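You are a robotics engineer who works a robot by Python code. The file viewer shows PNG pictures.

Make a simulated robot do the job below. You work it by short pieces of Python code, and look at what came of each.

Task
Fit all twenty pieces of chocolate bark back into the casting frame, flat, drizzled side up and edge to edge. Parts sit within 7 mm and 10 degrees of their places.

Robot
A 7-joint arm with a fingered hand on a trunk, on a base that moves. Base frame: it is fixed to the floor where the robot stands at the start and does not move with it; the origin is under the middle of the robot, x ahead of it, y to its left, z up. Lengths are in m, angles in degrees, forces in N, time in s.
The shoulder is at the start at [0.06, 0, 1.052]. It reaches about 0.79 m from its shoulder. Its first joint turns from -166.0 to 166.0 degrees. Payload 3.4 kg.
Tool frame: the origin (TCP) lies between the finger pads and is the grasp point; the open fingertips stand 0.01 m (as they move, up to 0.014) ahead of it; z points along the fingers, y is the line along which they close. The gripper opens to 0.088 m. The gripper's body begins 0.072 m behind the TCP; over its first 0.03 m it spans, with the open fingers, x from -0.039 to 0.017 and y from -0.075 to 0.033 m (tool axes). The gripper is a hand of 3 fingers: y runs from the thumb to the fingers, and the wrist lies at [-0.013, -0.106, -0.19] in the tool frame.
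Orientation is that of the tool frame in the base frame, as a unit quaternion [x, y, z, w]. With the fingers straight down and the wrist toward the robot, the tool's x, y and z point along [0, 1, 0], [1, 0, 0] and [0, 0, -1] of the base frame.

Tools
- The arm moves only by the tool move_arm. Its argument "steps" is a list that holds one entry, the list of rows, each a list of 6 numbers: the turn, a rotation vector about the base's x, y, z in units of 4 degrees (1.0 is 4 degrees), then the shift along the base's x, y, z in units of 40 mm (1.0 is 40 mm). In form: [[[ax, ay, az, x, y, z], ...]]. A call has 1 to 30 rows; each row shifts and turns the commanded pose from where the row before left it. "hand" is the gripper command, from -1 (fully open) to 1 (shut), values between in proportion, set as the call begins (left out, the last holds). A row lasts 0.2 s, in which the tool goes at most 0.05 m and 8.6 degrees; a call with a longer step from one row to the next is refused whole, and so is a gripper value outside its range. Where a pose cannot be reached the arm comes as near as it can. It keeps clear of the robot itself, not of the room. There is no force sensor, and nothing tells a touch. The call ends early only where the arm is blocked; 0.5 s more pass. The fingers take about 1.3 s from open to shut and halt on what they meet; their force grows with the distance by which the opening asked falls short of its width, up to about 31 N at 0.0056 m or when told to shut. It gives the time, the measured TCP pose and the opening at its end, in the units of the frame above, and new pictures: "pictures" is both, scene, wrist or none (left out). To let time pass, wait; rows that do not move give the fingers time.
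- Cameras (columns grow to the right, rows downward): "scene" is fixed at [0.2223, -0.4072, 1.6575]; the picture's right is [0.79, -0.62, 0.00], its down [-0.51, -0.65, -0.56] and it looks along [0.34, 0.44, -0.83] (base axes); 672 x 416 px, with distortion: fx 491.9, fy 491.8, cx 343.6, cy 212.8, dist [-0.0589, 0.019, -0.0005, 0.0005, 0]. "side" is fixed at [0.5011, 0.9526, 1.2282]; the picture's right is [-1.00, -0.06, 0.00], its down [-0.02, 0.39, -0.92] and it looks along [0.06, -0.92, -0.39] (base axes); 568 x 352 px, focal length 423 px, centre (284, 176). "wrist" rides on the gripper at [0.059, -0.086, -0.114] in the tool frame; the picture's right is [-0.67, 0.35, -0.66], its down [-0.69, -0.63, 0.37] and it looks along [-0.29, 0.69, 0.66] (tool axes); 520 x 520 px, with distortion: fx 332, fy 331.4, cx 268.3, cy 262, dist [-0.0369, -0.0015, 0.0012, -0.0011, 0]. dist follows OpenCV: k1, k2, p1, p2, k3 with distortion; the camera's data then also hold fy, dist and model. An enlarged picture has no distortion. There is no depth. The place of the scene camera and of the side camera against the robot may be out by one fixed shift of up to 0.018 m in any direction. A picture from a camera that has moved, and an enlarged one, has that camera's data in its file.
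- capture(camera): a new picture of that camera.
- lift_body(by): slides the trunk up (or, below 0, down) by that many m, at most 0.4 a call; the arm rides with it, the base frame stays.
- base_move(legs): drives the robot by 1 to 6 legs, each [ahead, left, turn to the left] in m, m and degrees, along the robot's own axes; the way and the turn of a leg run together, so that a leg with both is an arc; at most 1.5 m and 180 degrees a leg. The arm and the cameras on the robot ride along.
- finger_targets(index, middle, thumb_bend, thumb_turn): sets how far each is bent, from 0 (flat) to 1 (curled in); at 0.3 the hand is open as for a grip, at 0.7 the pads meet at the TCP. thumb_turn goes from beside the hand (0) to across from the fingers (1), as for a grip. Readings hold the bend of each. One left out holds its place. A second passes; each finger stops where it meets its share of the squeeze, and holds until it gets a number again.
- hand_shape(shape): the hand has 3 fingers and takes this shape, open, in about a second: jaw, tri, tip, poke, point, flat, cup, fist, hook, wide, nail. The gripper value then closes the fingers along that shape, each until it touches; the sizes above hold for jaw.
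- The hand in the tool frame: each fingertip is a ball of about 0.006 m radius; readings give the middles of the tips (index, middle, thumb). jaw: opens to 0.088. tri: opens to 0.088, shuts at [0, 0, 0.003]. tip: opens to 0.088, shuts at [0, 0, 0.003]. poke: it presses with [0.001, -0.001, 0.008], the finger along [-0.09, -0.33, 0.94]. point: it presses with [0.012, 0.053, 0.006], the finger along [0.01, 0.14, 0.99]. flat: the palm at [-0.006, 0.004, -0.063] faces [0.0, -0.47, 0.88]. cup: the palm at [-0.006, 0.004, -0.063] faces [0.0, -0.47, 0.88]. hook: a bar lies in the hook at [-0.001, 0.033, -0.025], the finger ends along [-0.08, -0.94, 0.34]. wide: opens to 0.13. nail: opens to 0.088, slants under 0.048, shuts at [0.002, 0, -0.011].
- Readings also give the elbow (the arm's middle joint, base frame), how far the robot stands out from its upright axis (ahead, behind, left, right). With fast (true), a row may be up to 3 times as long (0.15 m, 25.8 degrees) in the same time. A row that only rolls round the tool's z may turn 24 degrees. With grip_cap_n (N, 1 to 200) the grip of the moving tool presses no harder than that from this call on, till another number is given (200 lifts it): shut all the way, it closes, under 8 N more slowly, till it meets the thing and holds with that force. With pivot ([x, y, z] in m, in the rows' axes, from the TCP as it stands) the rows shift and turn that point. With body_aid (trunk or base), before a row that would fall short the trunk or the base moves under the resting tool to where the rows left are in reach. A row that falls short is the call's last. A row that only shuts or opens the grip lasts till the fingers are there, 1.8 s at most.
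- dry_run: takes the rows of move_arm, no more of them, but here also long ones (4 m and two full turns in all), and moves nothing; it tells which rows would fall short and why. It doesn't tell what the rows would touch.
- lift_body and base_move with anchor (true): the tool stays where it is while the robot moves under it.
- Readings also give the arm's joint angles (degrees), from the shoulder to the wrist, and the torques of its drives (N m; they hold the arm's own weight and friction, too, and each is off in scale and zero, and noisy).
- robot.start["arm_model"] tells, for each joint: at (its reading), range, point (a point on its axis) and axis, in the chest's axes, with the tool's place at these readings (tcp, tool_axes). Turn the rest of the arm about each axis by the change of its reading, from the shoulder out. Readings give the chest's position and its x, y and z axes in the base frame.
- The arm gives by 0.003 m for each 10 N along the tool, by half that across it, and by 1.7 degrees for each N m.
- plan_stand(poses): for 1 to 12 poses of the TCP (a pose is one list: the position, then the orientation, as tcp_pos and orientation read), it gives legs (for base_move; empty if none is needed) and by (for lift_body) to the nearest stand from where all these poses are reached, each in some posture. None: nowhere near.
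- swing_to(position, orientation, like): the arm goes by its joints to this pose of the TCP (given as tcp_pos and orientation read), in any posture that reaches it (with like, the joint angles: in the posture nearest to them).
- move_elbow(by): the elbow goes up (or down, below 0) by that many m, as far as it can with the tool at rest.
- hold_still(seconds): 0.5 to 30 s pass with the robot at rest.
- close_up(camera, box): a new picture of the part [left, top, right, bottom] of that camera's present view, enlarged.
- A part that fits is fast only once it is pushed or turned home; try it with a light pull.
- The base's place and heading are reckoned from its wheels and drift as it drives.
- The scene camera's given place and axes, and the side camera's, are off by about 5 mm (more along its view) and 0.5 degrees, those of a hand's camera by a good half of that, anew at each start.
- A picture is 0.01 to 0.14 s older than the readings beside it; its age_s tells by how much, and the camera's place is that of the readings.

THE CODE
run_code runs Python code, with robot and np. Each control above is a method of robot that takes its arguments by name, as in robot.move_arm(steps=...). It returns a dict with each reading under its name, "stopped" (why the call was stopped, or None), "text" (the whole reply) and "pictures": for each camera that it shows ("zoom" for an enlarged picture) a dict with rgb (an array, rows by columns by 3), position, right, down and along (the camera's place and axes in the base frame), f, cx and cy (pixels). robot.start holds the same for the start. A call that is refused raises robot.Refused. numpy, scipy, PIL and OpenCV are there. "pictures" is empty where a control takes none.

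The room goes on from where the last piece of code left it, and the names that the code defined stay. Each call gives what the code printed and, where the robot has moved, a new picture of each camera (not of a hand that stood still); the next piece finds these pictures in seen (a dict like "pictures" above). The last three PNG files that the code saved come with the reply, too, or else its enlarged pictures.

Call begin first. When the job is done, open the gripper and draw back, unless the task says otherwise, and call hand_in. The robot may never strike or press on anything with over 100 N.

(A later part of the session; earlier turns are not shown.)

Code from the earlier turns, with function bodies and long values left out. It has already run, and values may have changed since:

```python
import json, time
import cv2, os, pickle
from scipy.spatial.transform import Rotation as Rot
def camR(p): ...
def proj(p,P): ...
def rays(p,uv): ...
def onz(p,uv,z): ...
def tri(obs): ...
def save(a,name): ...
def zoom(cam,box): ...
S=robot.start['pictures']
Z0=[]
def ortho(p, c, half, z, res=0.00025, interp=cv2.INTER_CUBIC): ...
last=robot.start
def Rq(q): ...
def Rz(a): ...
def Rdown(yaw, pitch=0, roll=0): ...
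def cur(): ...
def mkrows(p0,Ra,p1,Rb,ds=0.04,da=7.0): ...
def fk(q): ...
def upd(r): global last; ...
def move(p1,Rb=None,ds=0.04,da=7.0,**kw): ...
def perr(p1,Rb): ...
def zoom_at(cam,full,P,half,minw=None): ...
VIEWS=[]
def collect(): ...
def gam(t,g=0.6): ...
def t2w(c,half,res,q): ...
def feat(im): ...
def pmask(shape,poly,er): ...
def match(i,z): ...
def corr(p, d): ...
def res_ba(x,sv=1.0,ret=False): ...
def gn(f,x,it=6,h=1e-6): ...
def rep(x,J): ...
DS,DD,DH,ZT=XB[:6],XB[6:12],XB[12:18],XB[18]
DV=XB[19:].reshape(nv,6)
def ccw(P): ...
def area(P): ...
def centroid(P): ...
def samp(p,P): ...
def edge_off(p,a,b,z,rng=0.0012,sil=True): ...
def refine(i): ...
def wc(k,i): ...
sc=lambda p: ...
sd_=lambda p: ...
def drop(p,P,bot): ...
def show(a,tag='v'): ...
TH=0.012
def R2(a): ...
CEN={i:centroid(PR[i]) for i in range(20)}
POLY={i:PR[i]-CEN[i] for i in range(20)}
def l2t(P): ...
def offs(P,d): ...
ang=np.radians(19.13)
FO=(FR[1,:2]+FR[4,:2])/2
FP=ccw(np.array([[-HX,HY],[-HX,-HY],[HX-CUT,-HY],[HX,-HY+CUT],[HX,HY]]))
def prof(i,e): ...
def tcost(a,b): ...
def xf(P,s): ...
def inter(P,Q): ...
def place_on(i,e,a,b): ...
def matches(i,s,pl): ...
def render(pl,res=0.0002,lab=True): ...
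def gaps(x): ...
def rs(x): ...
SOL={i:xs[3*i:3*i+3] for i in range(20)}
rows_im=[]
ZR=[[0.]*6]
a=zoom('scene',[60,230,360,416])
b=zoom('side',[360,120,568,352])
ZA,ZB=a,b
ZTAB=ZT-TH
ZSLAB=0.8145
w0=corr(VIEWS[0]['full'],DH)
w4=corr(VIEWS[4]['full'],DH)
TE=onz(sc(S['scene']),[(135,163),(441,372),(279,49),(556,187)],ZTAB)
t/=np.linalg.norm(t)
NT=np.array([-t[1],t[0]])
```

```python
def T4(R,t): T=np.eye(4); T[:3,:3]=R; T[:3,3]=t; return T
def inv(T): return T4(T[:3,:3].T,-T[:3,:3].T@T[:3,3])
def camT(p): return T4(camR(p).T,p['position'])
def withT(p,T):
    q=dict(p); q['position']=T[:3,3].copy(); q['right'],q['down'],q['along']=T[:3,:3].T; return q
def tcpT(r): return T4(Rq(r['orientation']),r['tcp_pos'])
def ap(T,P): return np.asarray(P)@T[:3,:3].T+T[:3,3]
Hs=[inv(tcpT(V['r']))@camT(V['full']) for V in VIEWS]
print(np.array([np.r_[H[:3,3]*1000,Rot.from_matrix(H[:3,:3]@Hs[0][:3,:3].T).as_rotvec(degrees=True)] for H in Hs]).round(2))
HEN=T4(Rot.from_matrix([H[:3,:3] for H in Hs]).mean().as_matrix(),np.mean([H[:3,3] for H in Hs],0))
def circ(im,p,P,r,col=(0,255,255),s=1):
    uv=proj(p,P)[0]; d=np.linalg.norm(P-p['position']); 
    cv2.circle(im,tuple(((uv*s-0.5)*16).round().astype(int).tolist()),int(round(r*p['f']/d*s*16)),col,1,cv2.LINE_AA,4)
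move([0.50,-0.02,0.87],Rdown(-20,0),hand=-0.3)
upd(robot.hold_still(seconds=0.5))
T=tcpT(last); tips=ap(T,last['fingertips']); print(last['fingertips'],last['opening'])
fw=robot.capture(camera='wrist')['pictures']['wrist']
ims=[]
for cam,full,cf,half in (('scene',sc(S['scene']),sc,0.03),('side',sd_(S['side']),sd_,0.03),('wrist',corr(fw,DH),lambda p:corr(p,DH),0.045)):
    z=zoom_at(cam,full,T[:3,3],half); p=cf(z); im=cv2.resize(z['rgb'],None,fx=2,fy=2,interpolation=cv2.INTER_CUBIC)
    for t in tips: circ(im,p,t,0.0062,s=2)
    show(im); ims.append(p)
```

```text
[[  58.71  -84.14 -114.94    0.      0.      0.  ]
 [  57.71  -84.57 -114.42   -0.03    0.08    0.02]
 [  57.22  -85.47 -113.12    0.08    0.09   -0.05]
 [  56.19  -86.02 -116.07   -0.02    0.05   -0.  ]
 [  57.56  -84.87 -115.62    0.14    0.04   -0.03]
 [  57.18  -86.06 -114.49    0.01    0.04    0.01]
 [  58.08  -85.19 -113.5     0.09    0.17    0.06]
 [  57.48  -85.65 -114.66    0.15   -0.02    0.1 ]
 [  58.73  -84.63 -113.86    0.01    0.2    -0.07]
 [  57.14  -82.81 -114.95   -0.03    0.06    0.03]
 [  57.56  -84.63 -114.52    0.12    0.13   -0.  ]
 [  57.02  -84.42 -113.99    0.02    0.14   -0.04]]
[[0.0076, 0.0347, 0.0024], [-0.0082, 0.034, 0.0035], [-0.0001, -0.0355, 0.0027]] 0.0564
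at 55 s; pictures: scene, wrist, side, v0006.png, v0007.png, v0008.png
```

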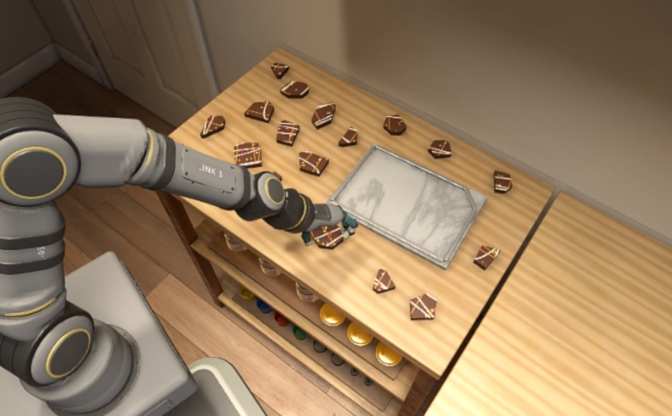

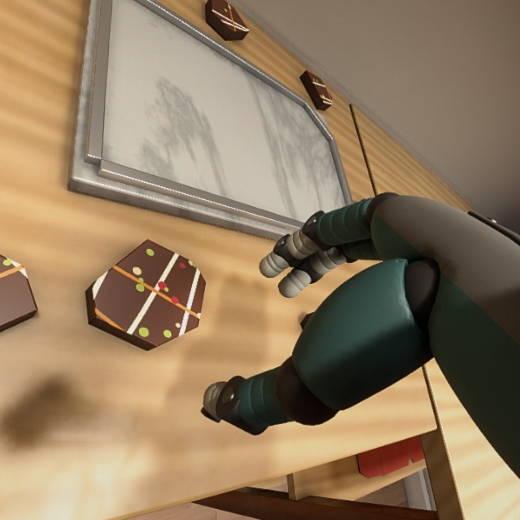

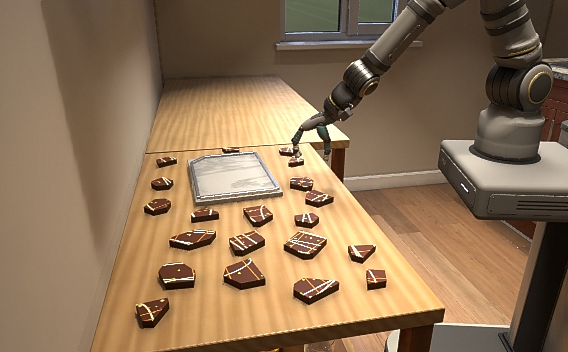

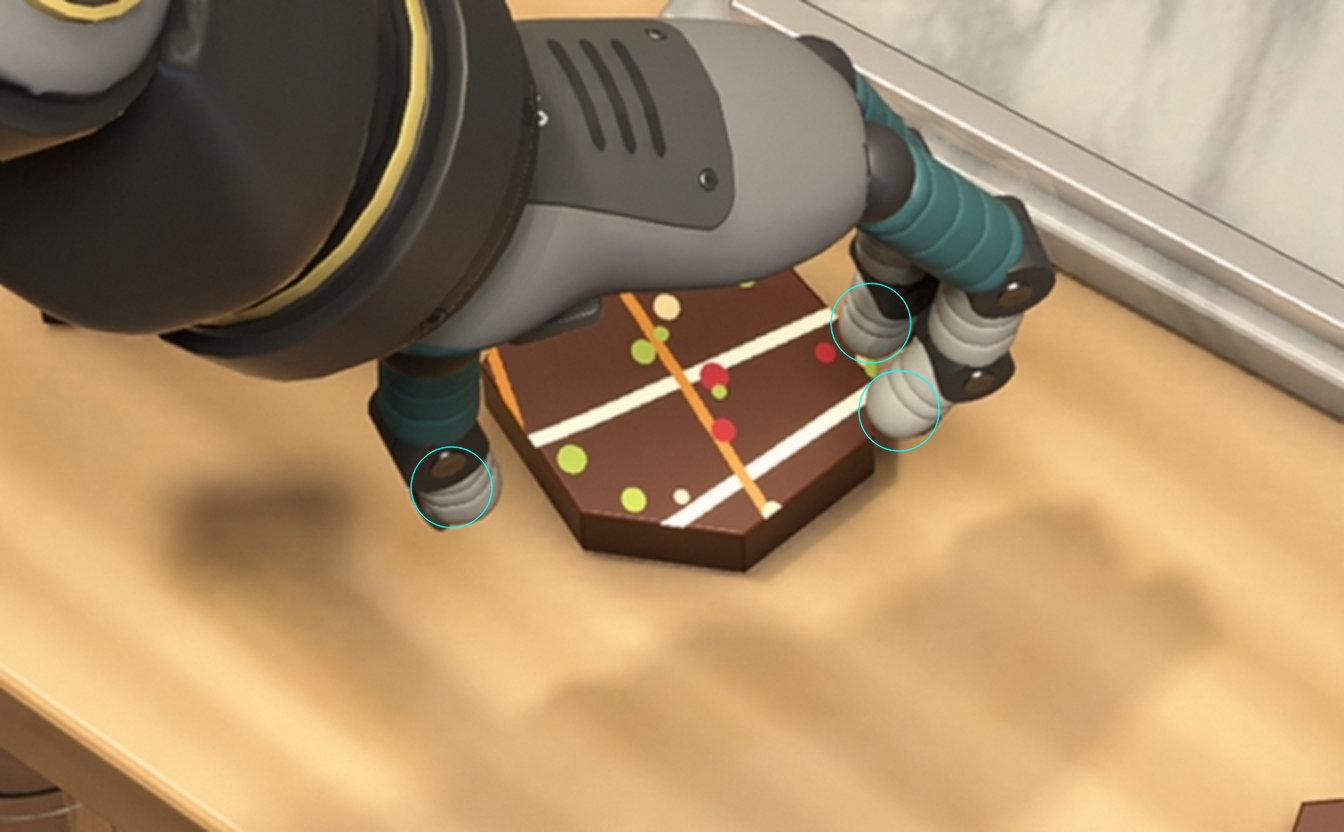

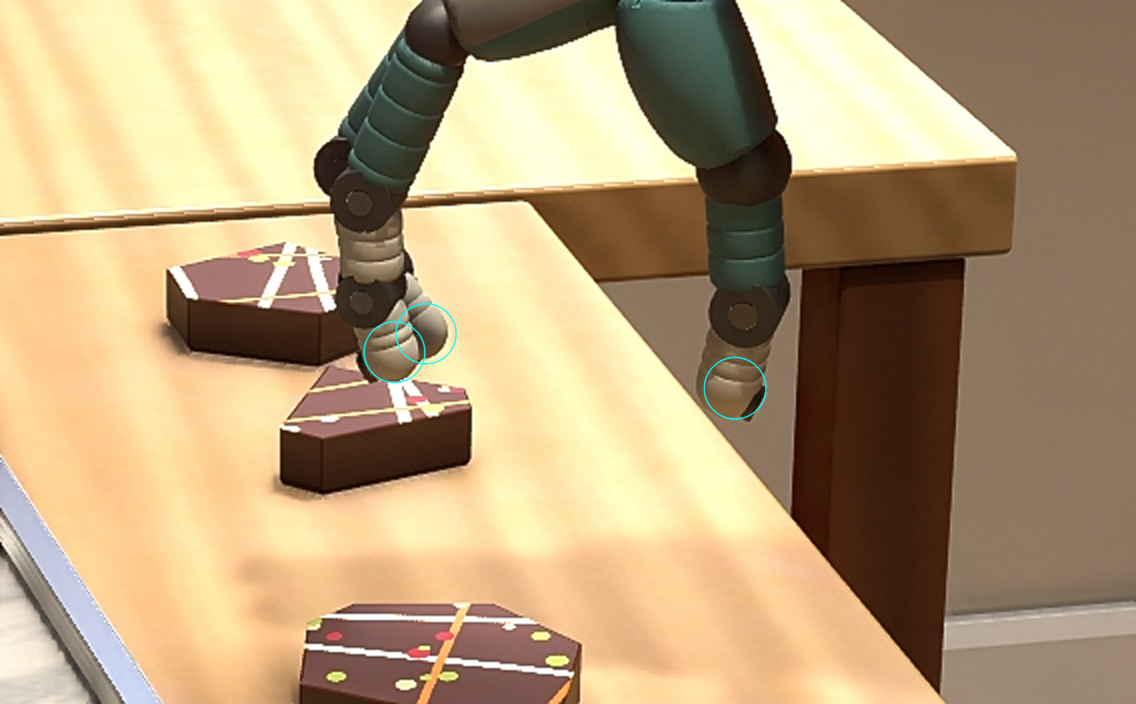

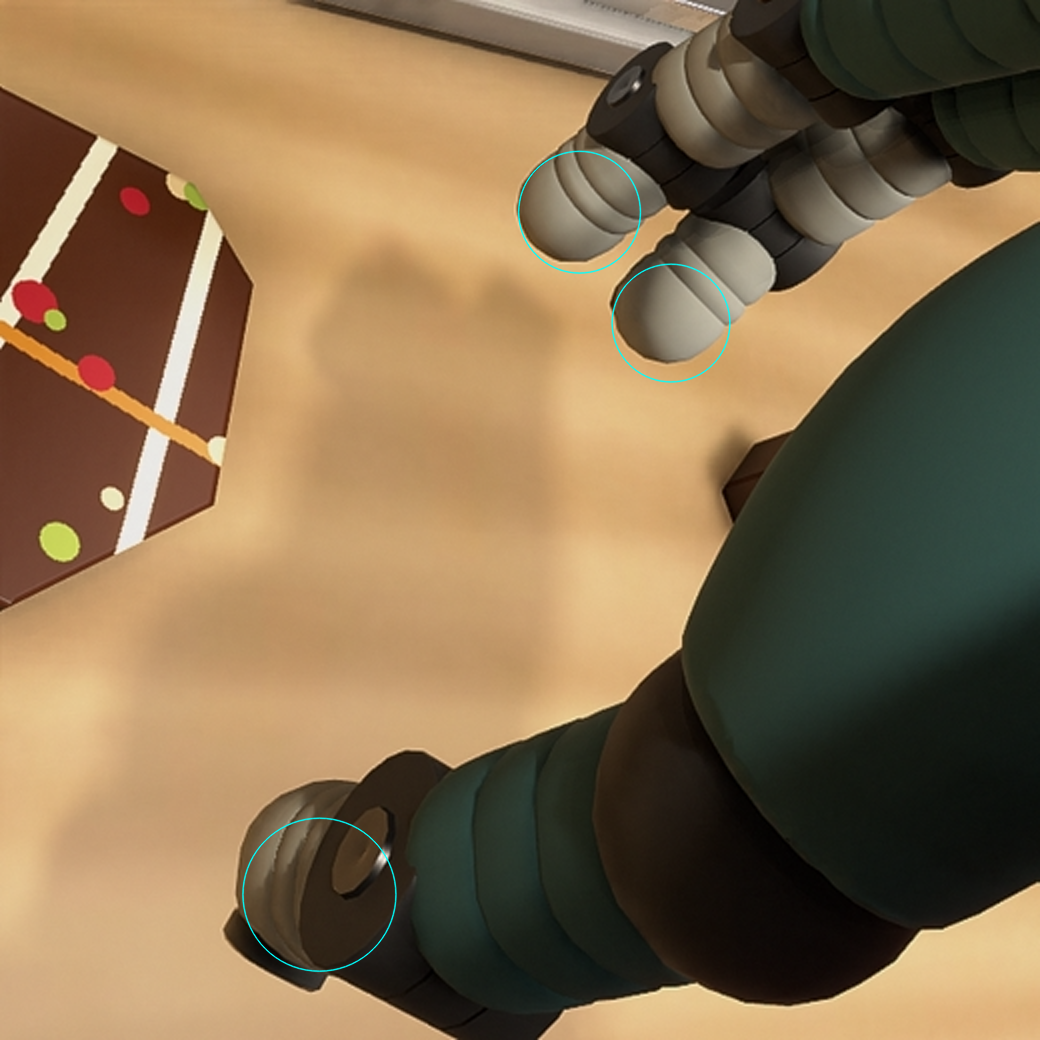

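```python
HE=HEN@inv(camT(VIEWS[0]['full']))@camT(corr(VIEWS[0]['full'],DH))
def fe(rgb): return (rgb[...,0].astype(np.float32)+rgb[...,1])*0.5
def Kof(p): return np.array([[p['f'],0,p['cx']-0.5],[0,p['f'],p['cy']-0.5],[0,0,1]])
class Obj:
    def __init__(s,poly,res,win,getter,er,minstd,sig):
        s.poly=poly; s.res=res; s.lo=poly.min(0)-0.002; s.n=np.ceil((poly.max(0)+0.002-s.lo)/res).astype(int)  # col=x,row=y
        s.A=np.array([[res,0,s.lo[0]],[0,res,s.lo[1]],[0,0,1]])
        s.mask=pmask((s.n[1],s.n[0]),(poly-s.lo)/res,er/res).astype(np.float32)
        s.win=int(win/res)//2*2+1; s.minstd=minstd; s.sig=sig; s.settex(getter(s))
    def settex(s,T):
        s.T=T; s.cache={}; st=s.win//2
        r,c=np.mgrid[st//2:s.n[1]:st,st//2:s.n[0]:st]; r,c=r.ravel(),c.ravel()
        b=lambda a:cv2.boxFilter(a,cv2.CV_64F,(s.win,s.win),normalize=False,borderType=cv2.BORDER_CONSTANT)[r,c]
        Tb=s.blur(T,s.sig[-1]); n=b(s.mask); mu=b(s.mask*Tb)/np.maximum(n,1); sd=np.sqrt(np.maximum(b(s.mask*Tb*Tb)/np.maximum(n,1)-mu**2,0))
        k=(n>0.45*s.win**2)&(sd>s.minstd); s.r,s.c=r[k],c[k]
    def blur(s,I,sg):
        sg=sg/s.res; return cv2.GaussianBlur(I*s.mask,(0,0),sg)/np.maximum(cv2.GaussianBlur(s.mask,(0,0),sg),1e-3)
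    def warp(s,p,T,pad=0,scale=1):
        M=inv(camT(p))@T; A=s.A@np.array([[scale,0,-pad*scale+(scale-1)/2],[0,scale,-pad*scale+(scale-1)/2],[0,0,1.]])
        H=Kof(p)@M[:3][:,[0,1,3]]@A
        if '_f' not in p: p['_f']=fe(p['rgb'])
        sz=(int(s.n[0]//scale+2*pad),int(s.n[1]//scale+2*pad))
        return cv2.warpPerspective(p['_f'],H,sz,flags=cv2.INTER_LINEAR|cv2.WARP_INVERSE_MAP,borderValue=0)
    def box(s,a): return cv2.boxFilter(a,cv2.CV_64F,(s.win,s.win),normalize=False,borderType=cv2.BORDER_CONSTANT)[s.r,s.c]
    def meas(s,p,T,sg,thr):
        if sg not in s.cache:
            Tb=s.blur(s.T,sg); gy,gx=np.gradient(Tb); B=[Tb,np.ones_like(Tb),gx,gy]
            N=np.array([[s.box(a*b*s.mask) for b in B] for a in B]).transpose(2,0,1)
            w=(gx*gx+gy*gy)*s.mask; yy,xx=np.mgrid[0:s.n[1],0:s.n[0]].astype(np.float32)
            pc=np.c_[s.box(w*xx),s.box(w*yy)]/s.box(w)[:,None]*s.res+s.lo
            S_=N[:,2:,2:]-N[:,2:,:2]@np.linalg.solve(N[:,:2,:2],N[:,:2,2:]); tr=np.trace(S_,axis1=1,axis2=2)
            Nr=N.copy(); Nr[:,2,2]+=0.01*tr; Nr[:,3,3]+=0.01*tr
            ev,U=np.linalg.eigh(S_/tr[:,None,None]); ev=np.maximum(ev-0.03,0)
            s.cache[sg]=([b*s.mask for b in B],N,np.linalg.inv(Nr),pc,np.sqrt(ev)[:,:,None]*U.transpose(0,2,1))
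        B,N,Ni,pc,Wh=s.cache[sg]
        I0=s.warp(p,T); I=s.blur(I0,sg); y=np.array([s.box(b*I) for b in B]).T; c=(Ni@y[:,:,None])[:,:,0]
        II=s.box(I*I*s.mask); var=II-y[:,1]**2/N[:,1,1]; rss=II-2*(c*y).sum(1)+np.einsum('ni,nij,nj->n',c,N,c)
        R2_=1-rss/np.maximum(var,1e-6); d=-c[:,2:]/np.maximum(c[:,:1],1e-3)*s.res
        k=(R2_>thr)&(c[:,0]>0.15)&(np.linalg.norm(d,axis=1)<2.5*sg+0.0003)&(s.box((I0<=0)*s.mask)<1)
        M=inv(camT(p))@T; ray=ap(M,np.c_[pc[k]+d[k],np.zeros(k.sum())])
        w=np.clip(np.sqrt(0.02/np.maximum(1-R2_[k],0.02)),0,1)
        return dict(p=pc[k],ray=ray,W=Wh[k]*w[:,None,None],n=int(k.sum()),tot=len(k))
    def coarse(s,p,T,rng=0.008,rots=(0,)):
        scl=2; pad=int(rng/s.res/scl); Ts=cv2.resize(s.blur(s.T,0.0006)[:s.n[1]//2*2,:s.n[0]//2*2],None,fx=.5,fy=.5,interpolation=cv2.INTER_AREA)
        ms=(cv2.resize(s.mask[:s.n[1]//2*2,:s.n[0]//2*2],None,fx=.5,fy=.5,interpolation=cv2.INTER_AREA)>0.99).astype(np.float32)
        h=int(s.win*0.35); best=(-1,T); idx=np.arange(len(s.r))[::max(1,len(s.r)//30)]
        for a in rots:
            Ta=T@T4(Rz(a),[0,0,0]); I=cv2.GaussianBlur(s.warp(p,Ta,pad,scl),(0,0),0.0006/s.res/scl); acc=0
            for j in idx:
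                r0,r1,c0,c1=max(0,s.r[j]//2-h),min(Ts.shape[0],s.r[j]//2+h),max(0,s.c[j]//2-h),min(Ts.shape[1],s.c[j]//2+h)
                m=cv2.matchTemplate(I[r0:r1+2*pad,c0:c1+2*pad],Ts[r0:r1,c0:c1],cv2.TM_CCOEFF_NORMED,mask=ms[r0:r1,c0:c1])
                m[~(np.abs(m)<=1.001)]=0; acc=acc+np.maximum(m,0)**4
            _,mx,_,loc=cv2.minMaxLoc(acc); mx/=len(idx)
            if mx>best[0]: best=(mx,Ta@T4(np.eye(3),[(loc[0]-pad)*s.res*scl,(loc[1]-pad)*s.res*scl,0]))
        return best
def resid(m,Tc,To):
    M=inv(To)@Tc; o=M[:3,3]; d=m['ray']@M[:3,:3].T; q=o[:2]+d[:,:2]*(-o[2]/d[:,2])[:,None]
    return (m['W']@(q-m['p'])[:,:,None])[:,:,0]
def pert(T,x): return T4(Rot.from_rotvec(x[:3]).as_matrix()@T[:3,:3],T[:3,3]+x[3:6])
def irls(f,n,it=6,c=2.0):
    # f(x)->(robust residuals Nx2 in sigmas, prior residuals)
    x=np.zeros(n); h=1e-6
    for k in range(it):
        r,pr=f(x); w=1/np.sqrt(1+(r*r).sum(1)/(c*(3 if k<2 else 1))**2)
        F=lambda r,pr:np.r_[(r*w[:,None]).ravel(),pr]; r0=F(r,pr)
        J=np.stack([(F(*f(x+np.eye(n)[j]*h))-r0)/h for j in range(n)],1)
        x=x-np.linalg.solve(J.T@J,J.T@r0)
    r,_=f(x); return x,np.linalg.inv(J.T@J),(np.sqrt(np.median((r*r).sum(1))) if len(r) else 0)
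def pose2(x,y,a,z): return T4(Rz(np.degrees(a)),[x,y,z])
POSE={i:pose2(*CEN[i],0,ZT) for i in range(20)}
OB={}
for i in range(20):
    OB[i]=Obj(POLY[i],0.00025,0.009,lambda s:s.warp(corr(Z0[i],DS),POSE[i]),0.0007,12,(0.0012,0.0007,0.00045))
SG=0.00015
def fitobj(i,T,cams,sr=(0.05,0.05,0.2),st=(0.01,0.01,0.005),coarse=None,rots=(0,),levels=(0,1,2,2)):
    o=OB[i]; T0=T.copy(); sc0=None
    if coarse: sc0,T=o.coarse(cams[0],T,coarse,rots)
    sp=np.r_[sr,st]
    for lv in levels:
        ms=[o.meas(p,T,o.sig[lv],(0.85,0.85,0.85)[lv]) for p in cams]; Tcs=[camT(p) for p in cams]
        def f(x):
            Tn=pert(T,x); e=np.r_[Rot.from_matrix(Tn[:3,:3]@T0[:3,:3].T).as_rotvec(),Tn[:3,3]-T0[:3,3]]
            return np.vstack([resid(m,Tc,Tn) for m,Tc in zip(ms,Tcs)])/SG/(3,1.5,1)[lv],e/sp
        x,C,md=irls(f,6,4); T=pert(T,x)
    return T,dict(n=[m['n'] for m in ms],tot=ms[0]['tot'],sd=np.sqrt(np.diag(C)),med=md*SG,sc=sc0)
def pp(T):
    z=T[:3,2]; return f"xyz {(T[:3,3]*1000).round(1)} yaw {np.degrees(np.arctan2(T[1,0],T[0,0])):.2f} tilt {np.degrees(z[:2]).round(2)}"
t0=time.time()
for k,i in [(0,13),(2,13),(11,13),(4,9),(6,9),(4,7),(6,7),(6,8),(3,11),(7,6)]:
    T,inf=fitobj(i,POSE[i]@T4(Rz(2),[0.003,-0.002,0]),[wc(k,i)],coarse=0.008)
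    print(k,i,pp(inv(POSE[i])@T),inf['n'],inf['tot'],(inf['sd']*1000).round(2),round(inf['med']*1000,3),round(inf['sc'],2))
print(time.time()-t0)
```

```text
0 13 xyz [0.  0.  0.1] yaw -0.03 tilt [0.01 0.19] [106] 106 [5.94 6.88 1.38 0.16 0.08 0.5 ] 0.012 0.7
2 13 xyz [-0.   0.  -0.3] yaw -0.00 tilt [-0.21 -0.08] [97] 106 [15.17 11.77  1.7   0.07  0.09  0.64] 0.013 0.61
11 13 xyz [-0.  0.  0.] yaw 0.00 tilt [0.06 0.07] [106] 106 [3.82 3.19 1.58 0.15 0.19 0.38] 0.011 0.7
4 9 xyz [-0.1  0.   0.1] yaw -0.01 tilt [0.38 0.26] [37] 39 [38.8  43.18  3.53  0.05  0.15  1.36] 0.025 0.75
6 9 xyz [-0.1 -0.2  0.4] yaw -0.10 tilt [-0.12  0.16] [39] 39 [13.61  9.65  3.68  0.09  0.57  0.72] 0.026 0.86
4 7 xyz [-0.2  0.7 -1.9] yaw -0.09 tilt [ 0.03 -0.63] [32] 32 [35.79 20.74  4.67  0.15  1.08  3.16] 0.036 0.84
6 7 xyz [-0.2  1.  -0.8] yaw -0.02 tilt [ 0.11 -0.12] [32] 32 [15.5   6.87  4.61  0.52  3.1   2.88] 0.026 0.86
6 8 xyz [0.  0.  0.1] yaw -0.02 tilt [0.1  0.02] [122] 156 [2.38 3.05 1.66 0.09 0.22 0.33] 0.021 0.56
3 11 xyz [ 0.  -0.1  0.1] yaw 0.15 tilt [ 0.29 -0.56] [48] 48 [28.53 32.67  4.16  0.17  0.24  1.35] 0.025 0.81
7 6 xyz [ 1.6  0.1 -1.5] yaw 0.25 tilt [-0.44 -0.34] [43] 43 [ 9.59 10.79  6.37  2.86  0.31  2.77] 0.023 0.91
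0.8696081638336182
at 55 s; pictures: none, as the robot has not moved
```

```python
SG=0.00007
RF,RT,FX=0.0057,0.0065,0.0074
def contact(P,xo,sgn,r):
    # P in grasp coords (u along closing axis toward fingers, v lateral); ball comes from side sgn at lateral xo
    best=None
    for e in range(len(P)):
        a,b=P[e],P[(e+1)%len(P)]; L=np.linalg.norm(b-a); t=(b-a)/L; n=np.array([t[1],-t[0]])
        if n[0]*sgn>0.05:
            s=(xo-(a[1]+r*n[1]))/t[1]
            if 0<=s<=L: return a[0]+r*n[0]+s*t[0],np.degrees(np.arctan2(n[1],n[0]*sgn)),min(s,L-s),e
    for a in P:
        if abs(a[1]-xo)<r:
            u=a[0]+sgn*np.sqrt(r*r-(a[1]-xo)**2)
            if best is None or u*sgn>best[0]*sgn: best=(u,np.degrees(np.arcsin((xo-a[1])/r)),0,-1)
    return best
def grasp(i,phi,d):
    P=POLY[i]@R2(np.radians(phi))-[0,d]
    ct=contact(P,0,-1,RT); c1=contact(P,FX,1,RF); c2=contact(P,-FX,1,RF)
    if ct is None or c1 is None or c2 is None: return None
    uf=(c1[0]+c2[0])/2; mid=(uf+ct[0])/2
    angs=np.array([ct[1],c1[1],c2[1]]); mg=min(ct[2],c1[2],c2[2])
    bad=max(abs(angs[0]),abs(angs[1]+angs[2])/2,abs(angs[1])*0.6,abs(angs[2])*0.6)
    cost=bad+abs(d)*1500+max(0,0.005-mg)*4000+abs(c1[0]-c2[0])*1200
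    Rm=R2(np.radians(phi))
    return dict(i=i,phi=phi,d=d,w=uf-ct[0]-RF-RT,c=Rm@[mid,d],angs=angs,mg=mg,cost=cost,du=c1[0]-c2[0],tips=np.array([[c1[0],FX+d],[c2[0],-FX+d],[ct[0],d]])@Rm.T,edges=(ct[3],c1[3],c2[3]))
def pdist(P,q):
    return -cv2.pointPolygonTest((P*1000).astype(np.float32),(float(q[0]*1000),float(q[1]*1000)),True)/1000
GR={}
LP={i:xf(POLY[i],SOL[i]) for i in range(20)}
for i in range(20):
    gs=[g for phi in range(-180,180,2) for d in np.arange(-0.008,0.0081,0.001) for g in [grasp(i,phi,d)] if g and g['mg']>0.002 and g['w']<0.068]
    gs.sort(key=lambda g:g['cost']); keep=[]
    for g in gs:
        if g['cost']>42: break
        if all(abs((g['phi']-h['phi']+180)%360-180)>20 for h in keep): keep.append(g)
    GR[i]=keep; print('piece',i,'turn',round((np.degrees(SOL[i][2]+ang)+180)%360-180))
    for g in keep:
        tp=xf(g['tips'],SOL[i]); g['nb']=sorted({j for j in range(20) if j!=i for q in tp if pdist(LP[j],q)<0.007})
        w=lambda a:int((a+180)%360-180)
        print(f"   phi {g['phi']} pick {w(g['phi']-15.7)} place {w(g['phi']+np.degrees(SOL[i][2]+ang)-15.7)} cost {g['cost']:.0f} w {g['w']*1000:.0f} d {g['d']*1000:.0f} ang {g['angs'].round()} mg {g['mg']*1000:.1f} du {g['du']*1000:.1f} nb {g['nb']}")
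```

```text
3.  3.] mg 4.8 du -0.8 nb [6, 8]
   phi -126 pick -141 place -173 cost 6 w 49 d 0 ang [-5. -3. -3.] mg 11.6 du 0.8 nb [13]
   phi 56 pick 40 place 8 cost 6 w 49 d 0 ang [5. 3. 3.] mg 5.4 du -0.8 nb [13]
   phi -52 pick -67 place -99 cost 21 w 56 d -5 ang [-3.  0.  0.] mg 2.4 du -0.1 nb [6, 8, 17]
   phi 30 pick 14 place -17 cost 22 w 51 d 0 ang [-21.  29. -35.] mg 5.0 du 0.9 nb [13, 17]
   phi 152 pick 136 place 104 cost 30 w 55 d 0 ang [-23. -21. -21.] mg 6.2 du 5.7 nb [8, 17]
   phi -30 pick -45 place -77 cost 30 w 58 d -7 ang [ 19.  25. -22.] mg 5.5 du -0.5 nb [6, 8, 17]
   phi -104 pick -119 place -151 cost 34 w 53 d 0 ang [ 17. -25. -25.] mg 5.5 du 7.0 nb [13]
   phi 178 pick 162 place 130 cost 36 w 56 d 0 ang [  3.  53. -47.] mg 4.3 du -1.5 nb [8, 17]
   phi 104 pick 88 place 56 cost 39 w 59 d -6 ang [-24.  27. -45.] mg 4.9 du 2.1 nb [6, 8, 13]
   phi -76 pick -91 place -123 cost 40 w 59 d -2 ang [-27.  24. -53.] mg 5.2 du 3.8 nb [6, 8]
piece 13 turn 36
   phi -4 pick -19 place 16 cost 4 w 55 d 0 ang [4. 2. 2.] mg 7.8 du -0.4 nb [4, 12]
   phi 174 pick 158 place -165 cost 7 w 55 d -2 ang [-4. -2. -2.] mg 5.2 du 0.5 nb [4, 12]
   phi 52 pick 36 place 72 cost 15 w 53 d 0 ang [12. 12. 12.] mg 5.5 du -3.0 nb [5, 17]
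   phi -114 pick -129 place -93 cost 17 w 52 d 1 ang [  2.  25. -26.] mg 5.2 du 0.3 nb [5, 16, 17]
   phi -62 pick -77 place -41 cost 21 w 62 d 2 ang [  3.  19. -27.] mg 5.5 du 1.2 nb [8, 10, 16]
   phi -136 pick -151 place -115 cost 22 w 54 d 0 ang [-20.  -4.  -4.] mg 4.8 du 0.9 nb [5, 17]
   phi 78 pick 62 place 98 cost 22 w 54 d -1 ang [-13. -14. -14.] mg 4.7 du 3.8 nb [5, 16]
   phi 28 pick 12 place 48 cost 24 w 55 d -1 ang [-12.  36. -30.] mg 5.0 du -0.8 nb [4, 5, 17]
   phi -26 pick -41 place -5 cost 24 w 57 d -3 ang [-18.  24. -17.] mg 5.3 du -1.2 nb [4, 10, 12]
   phi -164 pick -179 place -143 cost 25 w 56 d 1 ang [ 18.  24. -24.] mg 4.1 du -1.2 nb [4, 12, 17]
   phi 136 pick 120 place 156 cost 25 w 63 d -1 ang [ -1.  36. -21.] mg 5.1 du -1.7 nb [8, 10, 12]
   phi 100 pick 84 place 120 cost 28 w 58 d 2 ang [  9.  15. -36.] mg 5.6 du 2.9 nb [5, 8, 16]
   phi -90 pick -105 place -69 cost 30 w 55 d 2 ang [26.  1.  1.] mg 5.6 du -0.3 nb [5, 16]
piece 14 turn -96
   phi -118 pick -133 place 130 cost 13 w 42 d 3 ang [4. 6. 6.] mg 5.0 du -1.7 nb [1, 6]
   phi -2 pick -17 place -113 cost 21 w 37 d -5 ang [-11. -10. -10.] mg 5.2 du 2.7 nb [0, 17]
   phi -32 pick -47 place -143 cost 31 w 33 d 0 ang [25. 20. 20.] mg 5.0 du -5.2 nb [0, 11]
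   phi 160 pick 144 place 48 cost 32 w 35 d 6 ang [ -8.  29. -37.] mg 4.9 du 0.9 nb [0, 11, 17]
   phi 138 pick 122 place 26 cost 34 w 34 d 0 ang [-30. -15. -15.] mg 5.3 du 4.0 nb [0, 11]
   phi 24 pick 8 place -87 cost 34 w 42 d 8 ang [ 15.  34. -36.] mg 4.9 du 0.2 nb [0, 1, 17]
   phi -66 pick -81 place -177 cost 35 w 34 d 0 ang [ -9.  54. -46.] mg 4.4 du -0.6 nb [0, 6, 11]
   phi -140 pick -155 place 108 cost 35 w 44 d -6 ang [-18.  28. -31.] mg 3.4 du 0.7 nb [1, 6, 17]
   phi 82 pick 66 place -29 cost 36 w 41 d -6 ang [ 14.  41. -24.] mg 5.2 du -2.2 nb [1, 6, 11]
piece 15 turn 98
   phi -46 pick -61 place 36 cost 9 w 45 d 0 ang [-7. -5. -5.] mg 9.4 du 1.3 nb [1, 2]
   phi 140 pick 124 place -137 cost 11 w 46 d 0 ang [11.  1.  1.] mg 5.1 du -0.3 nb [1, 2]
   phi 64 pick 48 place 146 cost 13 w 43 d 0 ang [10. 10. 10.] mg 5.2 du -2.5 nb [3, 11, 16]
   phi -118 pick -133 place -35 cost 14 w 43 d 0 ang [-12.  -8.  -8.] mg 5.7 du 2.2 nb [3, 11]
   phi 110 pick 94 place -167 cost 25 w 47 d 1 ang [-19.  31. -36.] mg 4.7 du 0.2 nb [1, 2, 11]
   phi -88 pick -103 place -5 cost 25 w 46 d 0 ang [ 18.  37. -38.] mg 4.6 du 0.6 nb [2, 3, 11]
   phi 42 pick 26 place 124 cost 26 w 45 d -4 ang [-12.  32. -24.] mg 4.8 du -0.5 nb [3, 11, 16]
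   phi -16 pick -31 place 66 cost 29 w 50 d 3 ang [ 23.  34. -35.] mg 4.8 du 0.5 nb [1, 2, 16]
   phi -174 pick 170 place -91 cost 34 w 54 d 0 ang [-12.  48. -45.] mg 4.1 du -1.3 nb [1, 3, 16]
   phi -144 pick -159 place -61 cost 36 w 45 d 8 ang [18. 18. 18.] mg 5.4 du -4.7 nb [3, 16]
piece 16 turn 66
   phi 56 pick 40 place 106 cost 9 w 53 d 0 ang [6. 5. 5.] mg 4.8 du -1.4 nb [13, 15]
   phi -8 pick -23 place 42 cost 11 w 45 d 0 ang [-9. -6. -6.] mg 9.4 du 1.6 nb [10, 11]
   phi 178 pick 162 place -131 cost 13 w 45 d 0 ang [12.  3.  3.] mg 5.1 du -0.7 nb [10, 11]
   phi 112 pick 96 place 162 cost 17 w 51 d 1 ang [10. 11. 11.] mg 4.7 du -2.9 nb [2, 13, 17]
   phi -126 pick -141 place -75 cost 18 w 53 d 0 ang [-7. -4. -4.] mg 2.8 du 1.1 nb [2, 11, 13, 15]
   phi -104 pick -119 place -53 cost 18 w 54 d 0 ang [ 15.  26. -26.] mg 4.5 du 0.3 nb [2, 13, 15]
   phi 152 pick 136 place -157 cost 19 w 45 d -1 ang [-14.  29. -29.] mg 5.2 du -0.1 nb [10, 11, 17]
   phi 90 pick 74 place 140 cost 22 w 53 d -1 ang [-12.  33. -29.] mg 5.1 du -0.7 nb [2, 13, 17]
   phi -78 pick -93 place -27 cost 26 w 52 d -1 ang [-21.  -0.  -0.] mg 4.2 du 0.0 nb [2, 15, 17]
   phi -50 pick -65 place 0 cost 27 w 49 d -3 ang [  7.  36. -28.] mg 5.1 du -0.9 nb [2, 10, 17]
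   phi 24 pick 8 place 74 cost 30 w 50 d 4 ang [ 23.  37. -38.] mg 4.8 du -0.1 nb [10, 11, 13]
piece 17 turn -99
   phi -124 pick -139 place 121 cost 7 w 44 d 0 ang [5. 6. 6.] mg 6.6 du -1.5 nb [11, 12]
   phi 52 pick 36 place -62 cost 15 w 44 d 0 ang [-10.  -1.  -1.] mg 3.6 du 0.2 nb [11, 12, 14, 16]
   phi -178 pick 166 place 67 cost 18 w 48 d -3 ang [-10.  -7.  -7.] mg 4.7 du 1.8 nb [13, 14]
   phi 78 pick 62 place -36 cost 18 w 44 d 0 ang [ 16.  29. -27.] mg 5.3 du -0.3 nb [11, 12, 16]
   phi -12 pick -27 place -126 cost 19 w 47 d 3 ang [ -7.  24. -23.] mg 5.1 du 0.3 nb [6, 13, 14]
   phi 142 pick 126 place 27 cost 23 w 46 d 1 ang [ -3.  33. -35.] mg 5.0 du 0.2 nb [6, 13, 16]
   phi -148 pick -163 place 97 cost 30 w 46 d -4 ang [-19.  30. -37.] mg 4.9 du 0.7 nb [11, 12, 13]
   phi -76 pick -91 place 169 cost 30 w 46 d 0 ang [ -3.  41. -42.] mg 4.3 du 1.0 nb [6, 12, 16]
   phi -50 pick -65 place -164 cost 30 w 46 d 2 ang [23. 15. 15.] mg 5.6 du -3.9 nb [6, 16]
   phi 16 pick 0 place -98 cost 32 w 47 d 4 ang [21. 35. -4.] mg 5.4 du -3.7 nb [11, 13, 14]
   phi 118 pick 102 place 3 cost 32 w 47 d -1 ang [-27. -11. -11.] mg 4.8 du 2.8 nb [6, 16]
   phi -98 pick -113 place 147 cost 41 w 43 d -6 ang [-25. -20. -20.] mg 5.6 du 5.5 nb [12, 16]
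piece 18 turn 78
   phi -42 pick -57 place 20 cost 6 w 34 d 0 ang [5. 3. 3.] mg 5.6 du -0.9 nb [5, 7]
   phi 138 pick 122 place -159 cost 6 w 34 d 0 ang [-3. -5. -5.] mg 13.0 du 1.2 nb [5, 7]
   phi 36 pick 20 place 98 cost 7 w 48 d 0 ang [-6. -5. -5.] mg 5.9 du 1.4 nb [4]
   phi -144 pick -159 place -81 cost 20 w 49 d -2 ang [5. 6. 6.] mg 2.5 du -1.5 nb [4, 5]
   phi -66 pick -81 place -3 cost 27 w 35 d -4 ang [-19.  27. -29.] mg 4.7 du -0.3 nb [5, 7, 9]
   phi -122 pick -137 place -59 cost 31 w 50 d -1 ang [ 27.  27. -16.] mg 5.0 du -1.8 nb [4, 9]
   phi 116 pick 100 place 178 cost 34 w 37 d -2 ang [-25.  17.  17.] mg 5.0 du -4.6 nb [5, 7, 9]
   phi 160 pick 144 place -137 cost 36 w 38 d 0 ang [ 19. -27. -27.] mg 5.6 du 7.4 nb [5, 7]
   phi -20 pick -35 place 42 cost 37 w 38 d -3 ang [ 27. -19. -19.] mg 5.2 du 5.0 nb [5, 7]
   phi 74 pick 58 place 136 cost 41 w 48 d 0 ang [-11.  59. -43.] mg 4.4 du -2.9 nb [5, 9]
piece 19 turn 10
   phi -76 pick -91 place -82 cost 7 w 31 d 0 ang [-6. -4. -4.] mg 15.0 du 1.2 nb [0]
   phi 106 pick 90 place 99 cost 8 w 31 d 0 ang [6. 4. 4.] mg 8.4 du -1.0 nb [0]
   phi 22 pick 6 place 15 cost 16 w 45 d 0 ang [13. 11. 11.] mg 7.7 du -2.8 nb [1]
   phi -168 pick 176 place -174 cost 22 w 46 d 0 ang [-21.  -3.  -3.] mg 5.7 du 0.7 nb [1]
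   phi -98 pick -113 place -104 cost 33 w 34 d 0 ang [-28.  18.  18.] mg 5.3 du -4.7 nb [0]
   phi 128 pick 112 place 121 cost 34 w 35 d 0 ang [ 28. -18. -18.] mg 6.0 du 4.9 nb [0]
   phi 70 pick 54 place 63 cost 35 w 35 d -3 ang [-30.  40. -37.] mg 4.7 du -0.1 nb [0, 1]
   phi -54 pick -69 place -60 cost 35 w 34 d 0 ang [ 16. -26. -26.] mg 10.2 du 7.4 nb [0]
   phi -136 pick -151 place -142 cost 42 w 43 d -1 ang [ 11.  56. -35.] mg 4.4 du -3.6 nb [1]
at 55 s; pictures: none, as the robot has not moved
```

```python
move([0.40,0.10,0.98],Rdown(0,0))
r=upd(robot.base_move(legs=[[0,0,15.7],[0.11,-0.10,0]])); print(r['text'])
```

```text
time_s: 59.3
tcp_pos: [0.4919, 0.1414, 0.9792]
orientation: [0.604, 0.797, 0.0, 0.001]
opening: 0.0565
shape: tri
bend: [0.44, 0.44, 0.45, 0.99]
fingertips: [[0.0076, 0.0347, 0.0024], [-0.0082, 0.034, 0.0035], [-0.0001, -0.0355, 0.0027]]
joint angles: [-38.8, -13.9, -16.7, 136.9, -40.0, 26.6, 53.1]
joint torques: [0.7, -3.93, 0.52, -4.88, -0.17, -0.18, 0.08]
elbow: [0.1852, -0.0792, 1.3123]
trunk travel left (down, up): [-0.525, 0.065]
robot x, y, heading: [0.1342, -0.0654, 16.0]
stands out: [0.459, 0.268, 0.275, 0.278]
chest position: [0.1344, -0.0655, 1.0519]
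chest axes: [[0.9614, 0.2751, 0.0012], [-0.2751, 0.9614, -0.0011], [-0.0014, 0.0008, 1.0]]
at 59 s; pictures: scene, wrist, side
```

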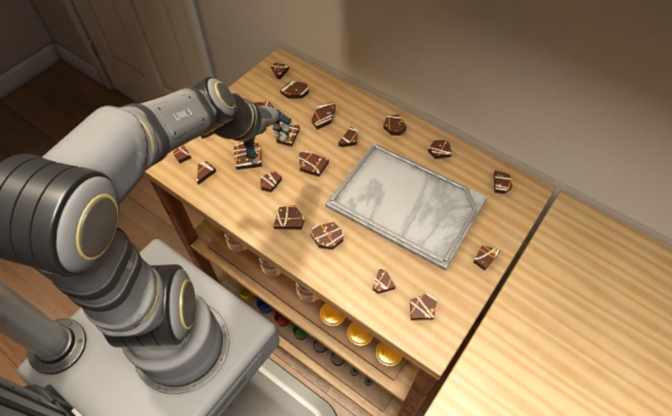

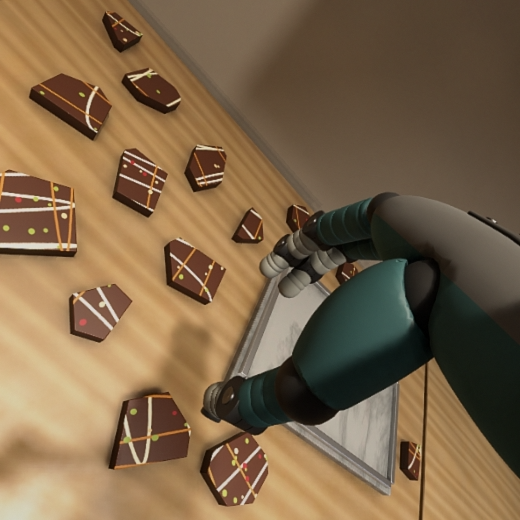

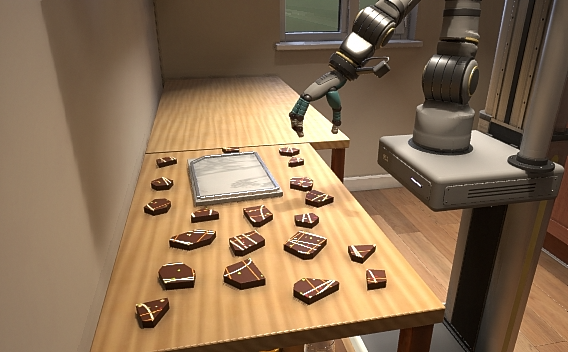

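```python
SCN=sc(S['scene']); SID=sd_(S['side'])
def zscene(P,half=0.04): return sc(zoom_at('scene',SCN,P,half))
def zside(P,half=0.03): return sd_(zoom_at('side',SID,P,half))
FLAT=dict(sr=(1e-4,1e-4,0.3),st=(0.02,0.02,1e-5))
def search(i,p,xy,z,rng=0.012,step=8):
    s,T=OB[i].coarse(p,pose2(xy[0],xy[1],0,z),rng,range(-180,180,step))
    return fitobj(i,T,[p],coarse=0.003,rots=(-3,0,3),**FLAT)
c=onz(SCN,(327,235),ZT)[0]; p=zscene(c)
T,inf=search(13,p,c,ZT); print(pp(POSE[13]),'->',pp(T),inf['n'],inf['tot'],inf['sc']); POSE[13]=T
# marble template
TF=pose2(FO[0],FO[1],ang,ZSLAB)
MZ=[zscene(ap(TF,[a,b,0]),0.05) for a in (-0.045,0.045) for b in (-0.085,0,0.085)]
def getm(s):
    acc=0;w=0
    for p in MZ:
        I=s.warp(p,TF); m=cv2.distanceTransform(np.pad((cv2.erode((I>0).astype(np.uint8),np.ones((5,5)))),0),cv2.DIST_L2,3).clip(0,200); acc=acc+I*m; w=w+m
    print('cover',(w[s.mask>0]>0).mean()); return (acc/np.maximum(w,1e-6)).astype(np.float32)
OB['m']=Obj(offs(FP,-0.006),0.0005,0.02,getm,0.0005,3.0,(0.0015,0.001,0.0008))
POSE['m']=TF
print(len(OB['m'].r))
im=np.clip((OB['m'].T-130)*2.2,0,255).astype(np.uint8); im=cv2.cvtColor(im,cv2.COLOR_GRAY2RGB)
for r_,c_ in zip(OB['m'].r,OB['m'].c): cv2.circle(im,(int(c_),int(r_)),1,(255,0,0),-1)
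show(cv2.resize(im,None,fx=2,fy=2))
# slab height from earlier wrist views
for k in (0,1,2,8,9,10):
    full=corr(corr(VIEWS[k]['full'],DH),DV[k]); K=np.array([[full['f'],0,full['cx']-.5],[0,full['fy'],full['cy']-.5],[0,0,1]])
    u=dict(full); u.pop('dist'); u.pop('fy'); u['rgb']=cv2.undistort(full['rgb'],K,np.array(full['dist']),None,Kof(u))
    T,inf=fitobj('m',TF,[MZ[1],MZ[4],u],sr=(1e-4,1e-4,0.01),st=(0.005,0.005,0.005))
    print(k,pp(inv(TF)@T),inf['n'],round(inf['med']*1000,3),(inf['sd'][3:]*1000).round(2))
```

```text
xyz [524.  -46.6 814.6] yaw 0.00 tilt [0. 0.] -> xyz [523.2   9.7 814.6] yaw 2.31 tilt [0. 0.] [106] 106 0.8585604561699761
cover 1.0
264
0 xyz [-0.2 -0.   0.3] yaw -0.01 tilt [ 0.01 -0.  ] [177, 142, 195] 0.054 [0.01 0.01 0.01]
1 xyz [-0.1  0.   0.1] yaw -0.02 tilt [ 0. -0.] [177, 142, 159] 0.057 [0.02 0.01 0.03]
2 xyz [-0.1  0.   0.1] yaw -0.01 tilt [ 0. -0.] [177, 142, 98] 0.052 [0.02 0.01 0.02]
8 xyz [-0.  0.  0.] yaw -0.03 tilt [ 0. -0.] [177, 142, 210] 0.052 [0.01 0.01 0.01]
9 xyz [-0.2 -0.   0.3] yaw -0.02 tilt [0. 0.] [177, 142, 85] 0.049 [0.01 0.01 0.02]
10 xyz [-0.1  0.   0. ] yaw -0.03 tilt [ 0. -0.] [177, 142, 68] 0.044 [0.03 0.02 0.04]
at 59 s; pictures: v0009.png
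```

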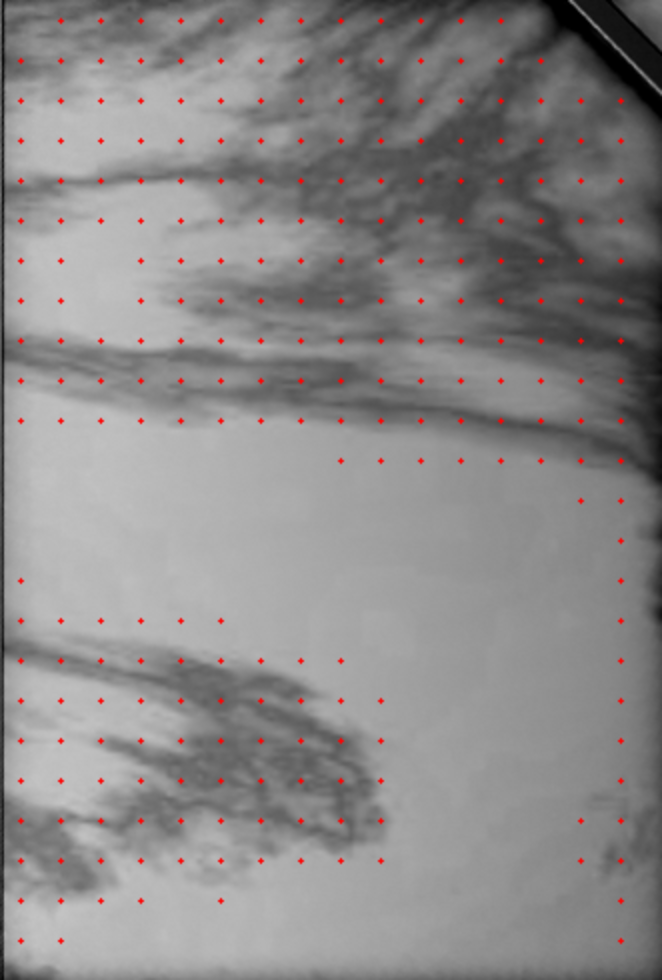

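```python
ZSLAB=ZT
POSE['m']=T4(TF[:3,:3],TF[:3,3]); TF=pose2(FO[0],FO[1],ang,ZSLAB)
ODO=np.eye(4); WK=dict(f=332.0,cx=268.3,cy=262.0,fy=331.4,dist=np.array([-0.0369,-0.0015,0.0012,-0.0011,0]),rgb=np.zeros((520,520,1)))
def wcam(Tt): return withT(WK,Tt@HE)
TW=ODO@tcpT(last)
def wzoom(P,half):
    full=wcam(TW); return withT(zoom_at('wrist',full,np.array(P),half),TW@HE)
def wbox(box): return withT(zoom('wrist',box),TW@HE)
def visible(p,k,mg=0):
    P=ap(POSE[k],np.c_[OB[k].poly,np.zeros(len(OB[k].poly))]); c=P.mean(0); v=c-p['position']; d=np.linalg.norm(v)
    if k=='m':
        X=(P-p['position'])@p['along']; return X.min()>0.02
    if v@p['along']<0.6*d or -v[2]/d<0.33 or p['f']/d<750: return False
    uv=proj(p,c)[0]; H,W=p['rgb'].shape[:2]; return -mg<uv[0]<W+mg and -mg<uv[1]<H+mg
def locate(excl=(),cams=None,coarse=False,verbose=False,sp=(0.004,0.002)):
    global TW,ODO
    if cams is None: cams=[wbox([0,0,400,400]),wbox([0,220,300,520])]
    T0=TW.copy(); T=TW.copy(); sp=np.r_[[sp[0]]*3,[sp[1]]*3]
    for lv in ((-1,0,0,1,2) if coarse else (0,1,2)):
        ms=[]
        for p in cams:
            p.update({k:v for k,v in withT(p,T@HE).items() if k in('position','right','down','along')})
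            for k in OB:
                if k in excl or not visible(p,k): continue
                if lv<0:
                    if k=='m': continue
                    s,Tk=OB[k].coarse(p,POSE[k],0.012)
                    if s<0.45: continue
                    m=OB[k].meas(p,Tk,OB[k].sig[0],0.85)
                else: m=OB[k].meas(p,POSE[k],OB[k].sig[lv],0.85 if k!='m' else 0.9)
                if m['n']>=4: ms.append((k,m))
        if not ms: print('locate: nothing seen'); return None
        s_=SG*(10,4,2,1.5)[lv+1]
        def f(x):
            Tn=pert(T,x); e=np.r_[Rot.from_matrix(Tn[:3,:3]@T0[:3,:3].T).as_rotvec(),Tn[:3,3]-T0[:3,3]]
            return np.vstack([resid(m,Tn@HE,POSE[k])/(2 if k=='m' else 1) for k,m in ms])/s_,e/sp/(4 if coarse else 1)
        x,C,md=irls(f,6,4); T=pert(T,x)
    for p in cams: p.update({k:v for k,v in withT(p,T@HE).items() if k in('position','right','down','along')})
    TW=T; Tr=tcpT(last); a=Rot.from_matrix(T[:3,:3]@Tr[:3,:3].T).as_rotvec(degrees=True)[2]
    ODO=T4(Rz(a),T[:3,3]-Rz(a)@Tr[:3,3])
    inf=dict(d=((T[:3,3]-T0[:3,3])*1000).round(2),r=Rot.from_matrix(T[:3,:3]@T0[:3,:3].T).as_rotvec(degrees=True).round(2),sd=(np.sqrt(np.diag(C))[3:]*1000).round(2),med=round(md*s_*1000,3),used=[(k,m['n']) for k,m in ms],cams=cams)
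    if verbose: print('loc',inf['d'],inf['r'],'sd',inf['sd'],'med',inf['med'],inf['used'])
    return inf
def go(Td,ds=0.04,da=7.0,settle=0,**kw):
    global TW
    Ro=ODO[:3,:3]
    rows=mkrows(Ro.T@TW[:3,3],Ro.T@TW[:3,:3],Ro.T@Td[:3,3],Ro.T@Td[:3,:3],ds,da)+ZR*settle
    while rows:
        r=upd(robot.move_arm(steps=[rows[:30]],**kw)); rows=rows[30:]
        if r.get('stopped'): break
    Tr=ODO@tcpT(last); e=np.linalg.norm(Tr[:3,3]-Td[:3,3]); er=np.degrees(Rot.from_matrix(Tr[:3,:3]@Td[:3,:3].T).magnitude())
    if e>0.004 or er>1.2 or r.get('stopped'):
        print('go: off by',((Tr[:3,3]-Td[:3,3])*1000).round(1),round(er,2)); TW=Tr; return False
    TW=Td.copy(); return True
def sh(dx=0,dy=0,dz=0): return T4(TW[:3,:3],TW[:3,3]+[dx,dy,dz])
t0=time.time(); locate(coarse=True,verbose=True); print(time.time()-t0,pp(ODO))
go(T4(Rdown(10,0),[0.66,0.0,0.90])); t0=time.time(); locate(verbose=True,coarse=True); print(time.time()-t0,pp(ODO))
for d in [(0,0,-0.03),(0,0,-0.01),(0.0005,0,0),(0.0005,0,0),(-0.0005,0,0),(0,0.0005,0),(0,-0.0005,0),(0,0,-0.001),(0,0,0.001),(0,0,-0.005),(0,0,0)]:
    go(sh(*d)); print(d,end=' '); inf=locate(); print(inf['d'],inf['r'],inf['sd'],inf['med'],last['time_s'])
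```

```text
loc [-1.29 -1.19  0.46] [ 0.05 -0.01 -0.16] sd [0.01 0.02 0.02] med 0.037 [(0, 50), (1, 65), (2, 83), (3, 98), (5, 105), (6, 43), (8, 135), (10, 96), (11, 48), (16, 40), ('m', 8), (6, 31), (10, 96), (11, 48), (12, 87), (13, 106), ('m', 6)]
2.6160812377929688 xyz [-1.7  0.2  0.5] yaw -0.16 tilt [ 0. -0.]
loc [ 1.18 -0.46 -1.3 ] [ 0.09  0.2  -0.13] sd [0.04 0.06 0.06] med 0.027 [(6, 43), (16, 59), (17, 58), ('m', 25), ('m', 35)]
1.7949912548065186 xyz [-2.5  1.1  0.5] yaw -0.26 tilt [ 0. -0.]
(0, 0, -0.03) [-1.11 -0.35  1.2 ] [-0.05 -0.11  0.06] [0.04 0.06 0.06] 0.024 61.9
(0, 0, -0.01) [ 0.67  0.09 -0.01] [0.05 0.   0.  ] [0.04 0.05 0.06] 0.03 62.6
(0.0005, 0, 0) [ 0.41  0.28 -0.56] [ 0.02  0.02 -0.01] [0.04 0.05 0.06] 0.029 63.2
(0.0005, 0, 0) [-0.35  0.02  0.03] [ 0.   -0.01  0.  ] [0.04 0.05 0.06] 0.027 63.5
(-0.0005, 0, 0) [0.49 0.02 0.03] [-0. -0. -0.] [0.04 0.05 0.06] 0.028 63.8
(0, 0.0005, 0) [-0.01 -0.51  0.02] [-0.  0.  0.] [0.04 0.05 0.06] 0.028 64.1
(0, -0.0005, 0) [0.   0.51 0.01] [-0. -0. -0.] [0.04 0.05 0.06] 0.027 64.4
(0, 0, -0.001) [-0.24  0.22 -0.15] [-0.01  0.01 -0.01] [0.04 0.05 0.06] 0.029 65.1
(0, 0, 0.001) [-0.28  0.27  0.47] [ 0.02 -0.02 -0.  ] [0.04 0.06 0.06] 0.025 65.7
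(0, 0, -0.005) [ 0.32 -0.21  0.45] [0.   0.02 0.02] [0.04 0.05 0.06] 0.029 66.4
(0, 0, 0) [-0.17 -0.17 -0.33] [-0.01  0.   -0.01] [0.04 0.05 0.06] 0.03 66.7
at 67 s; pictures: scene, wrist, side, 263_zoom.png, 265_zoom.png, 266_zoom.png
```

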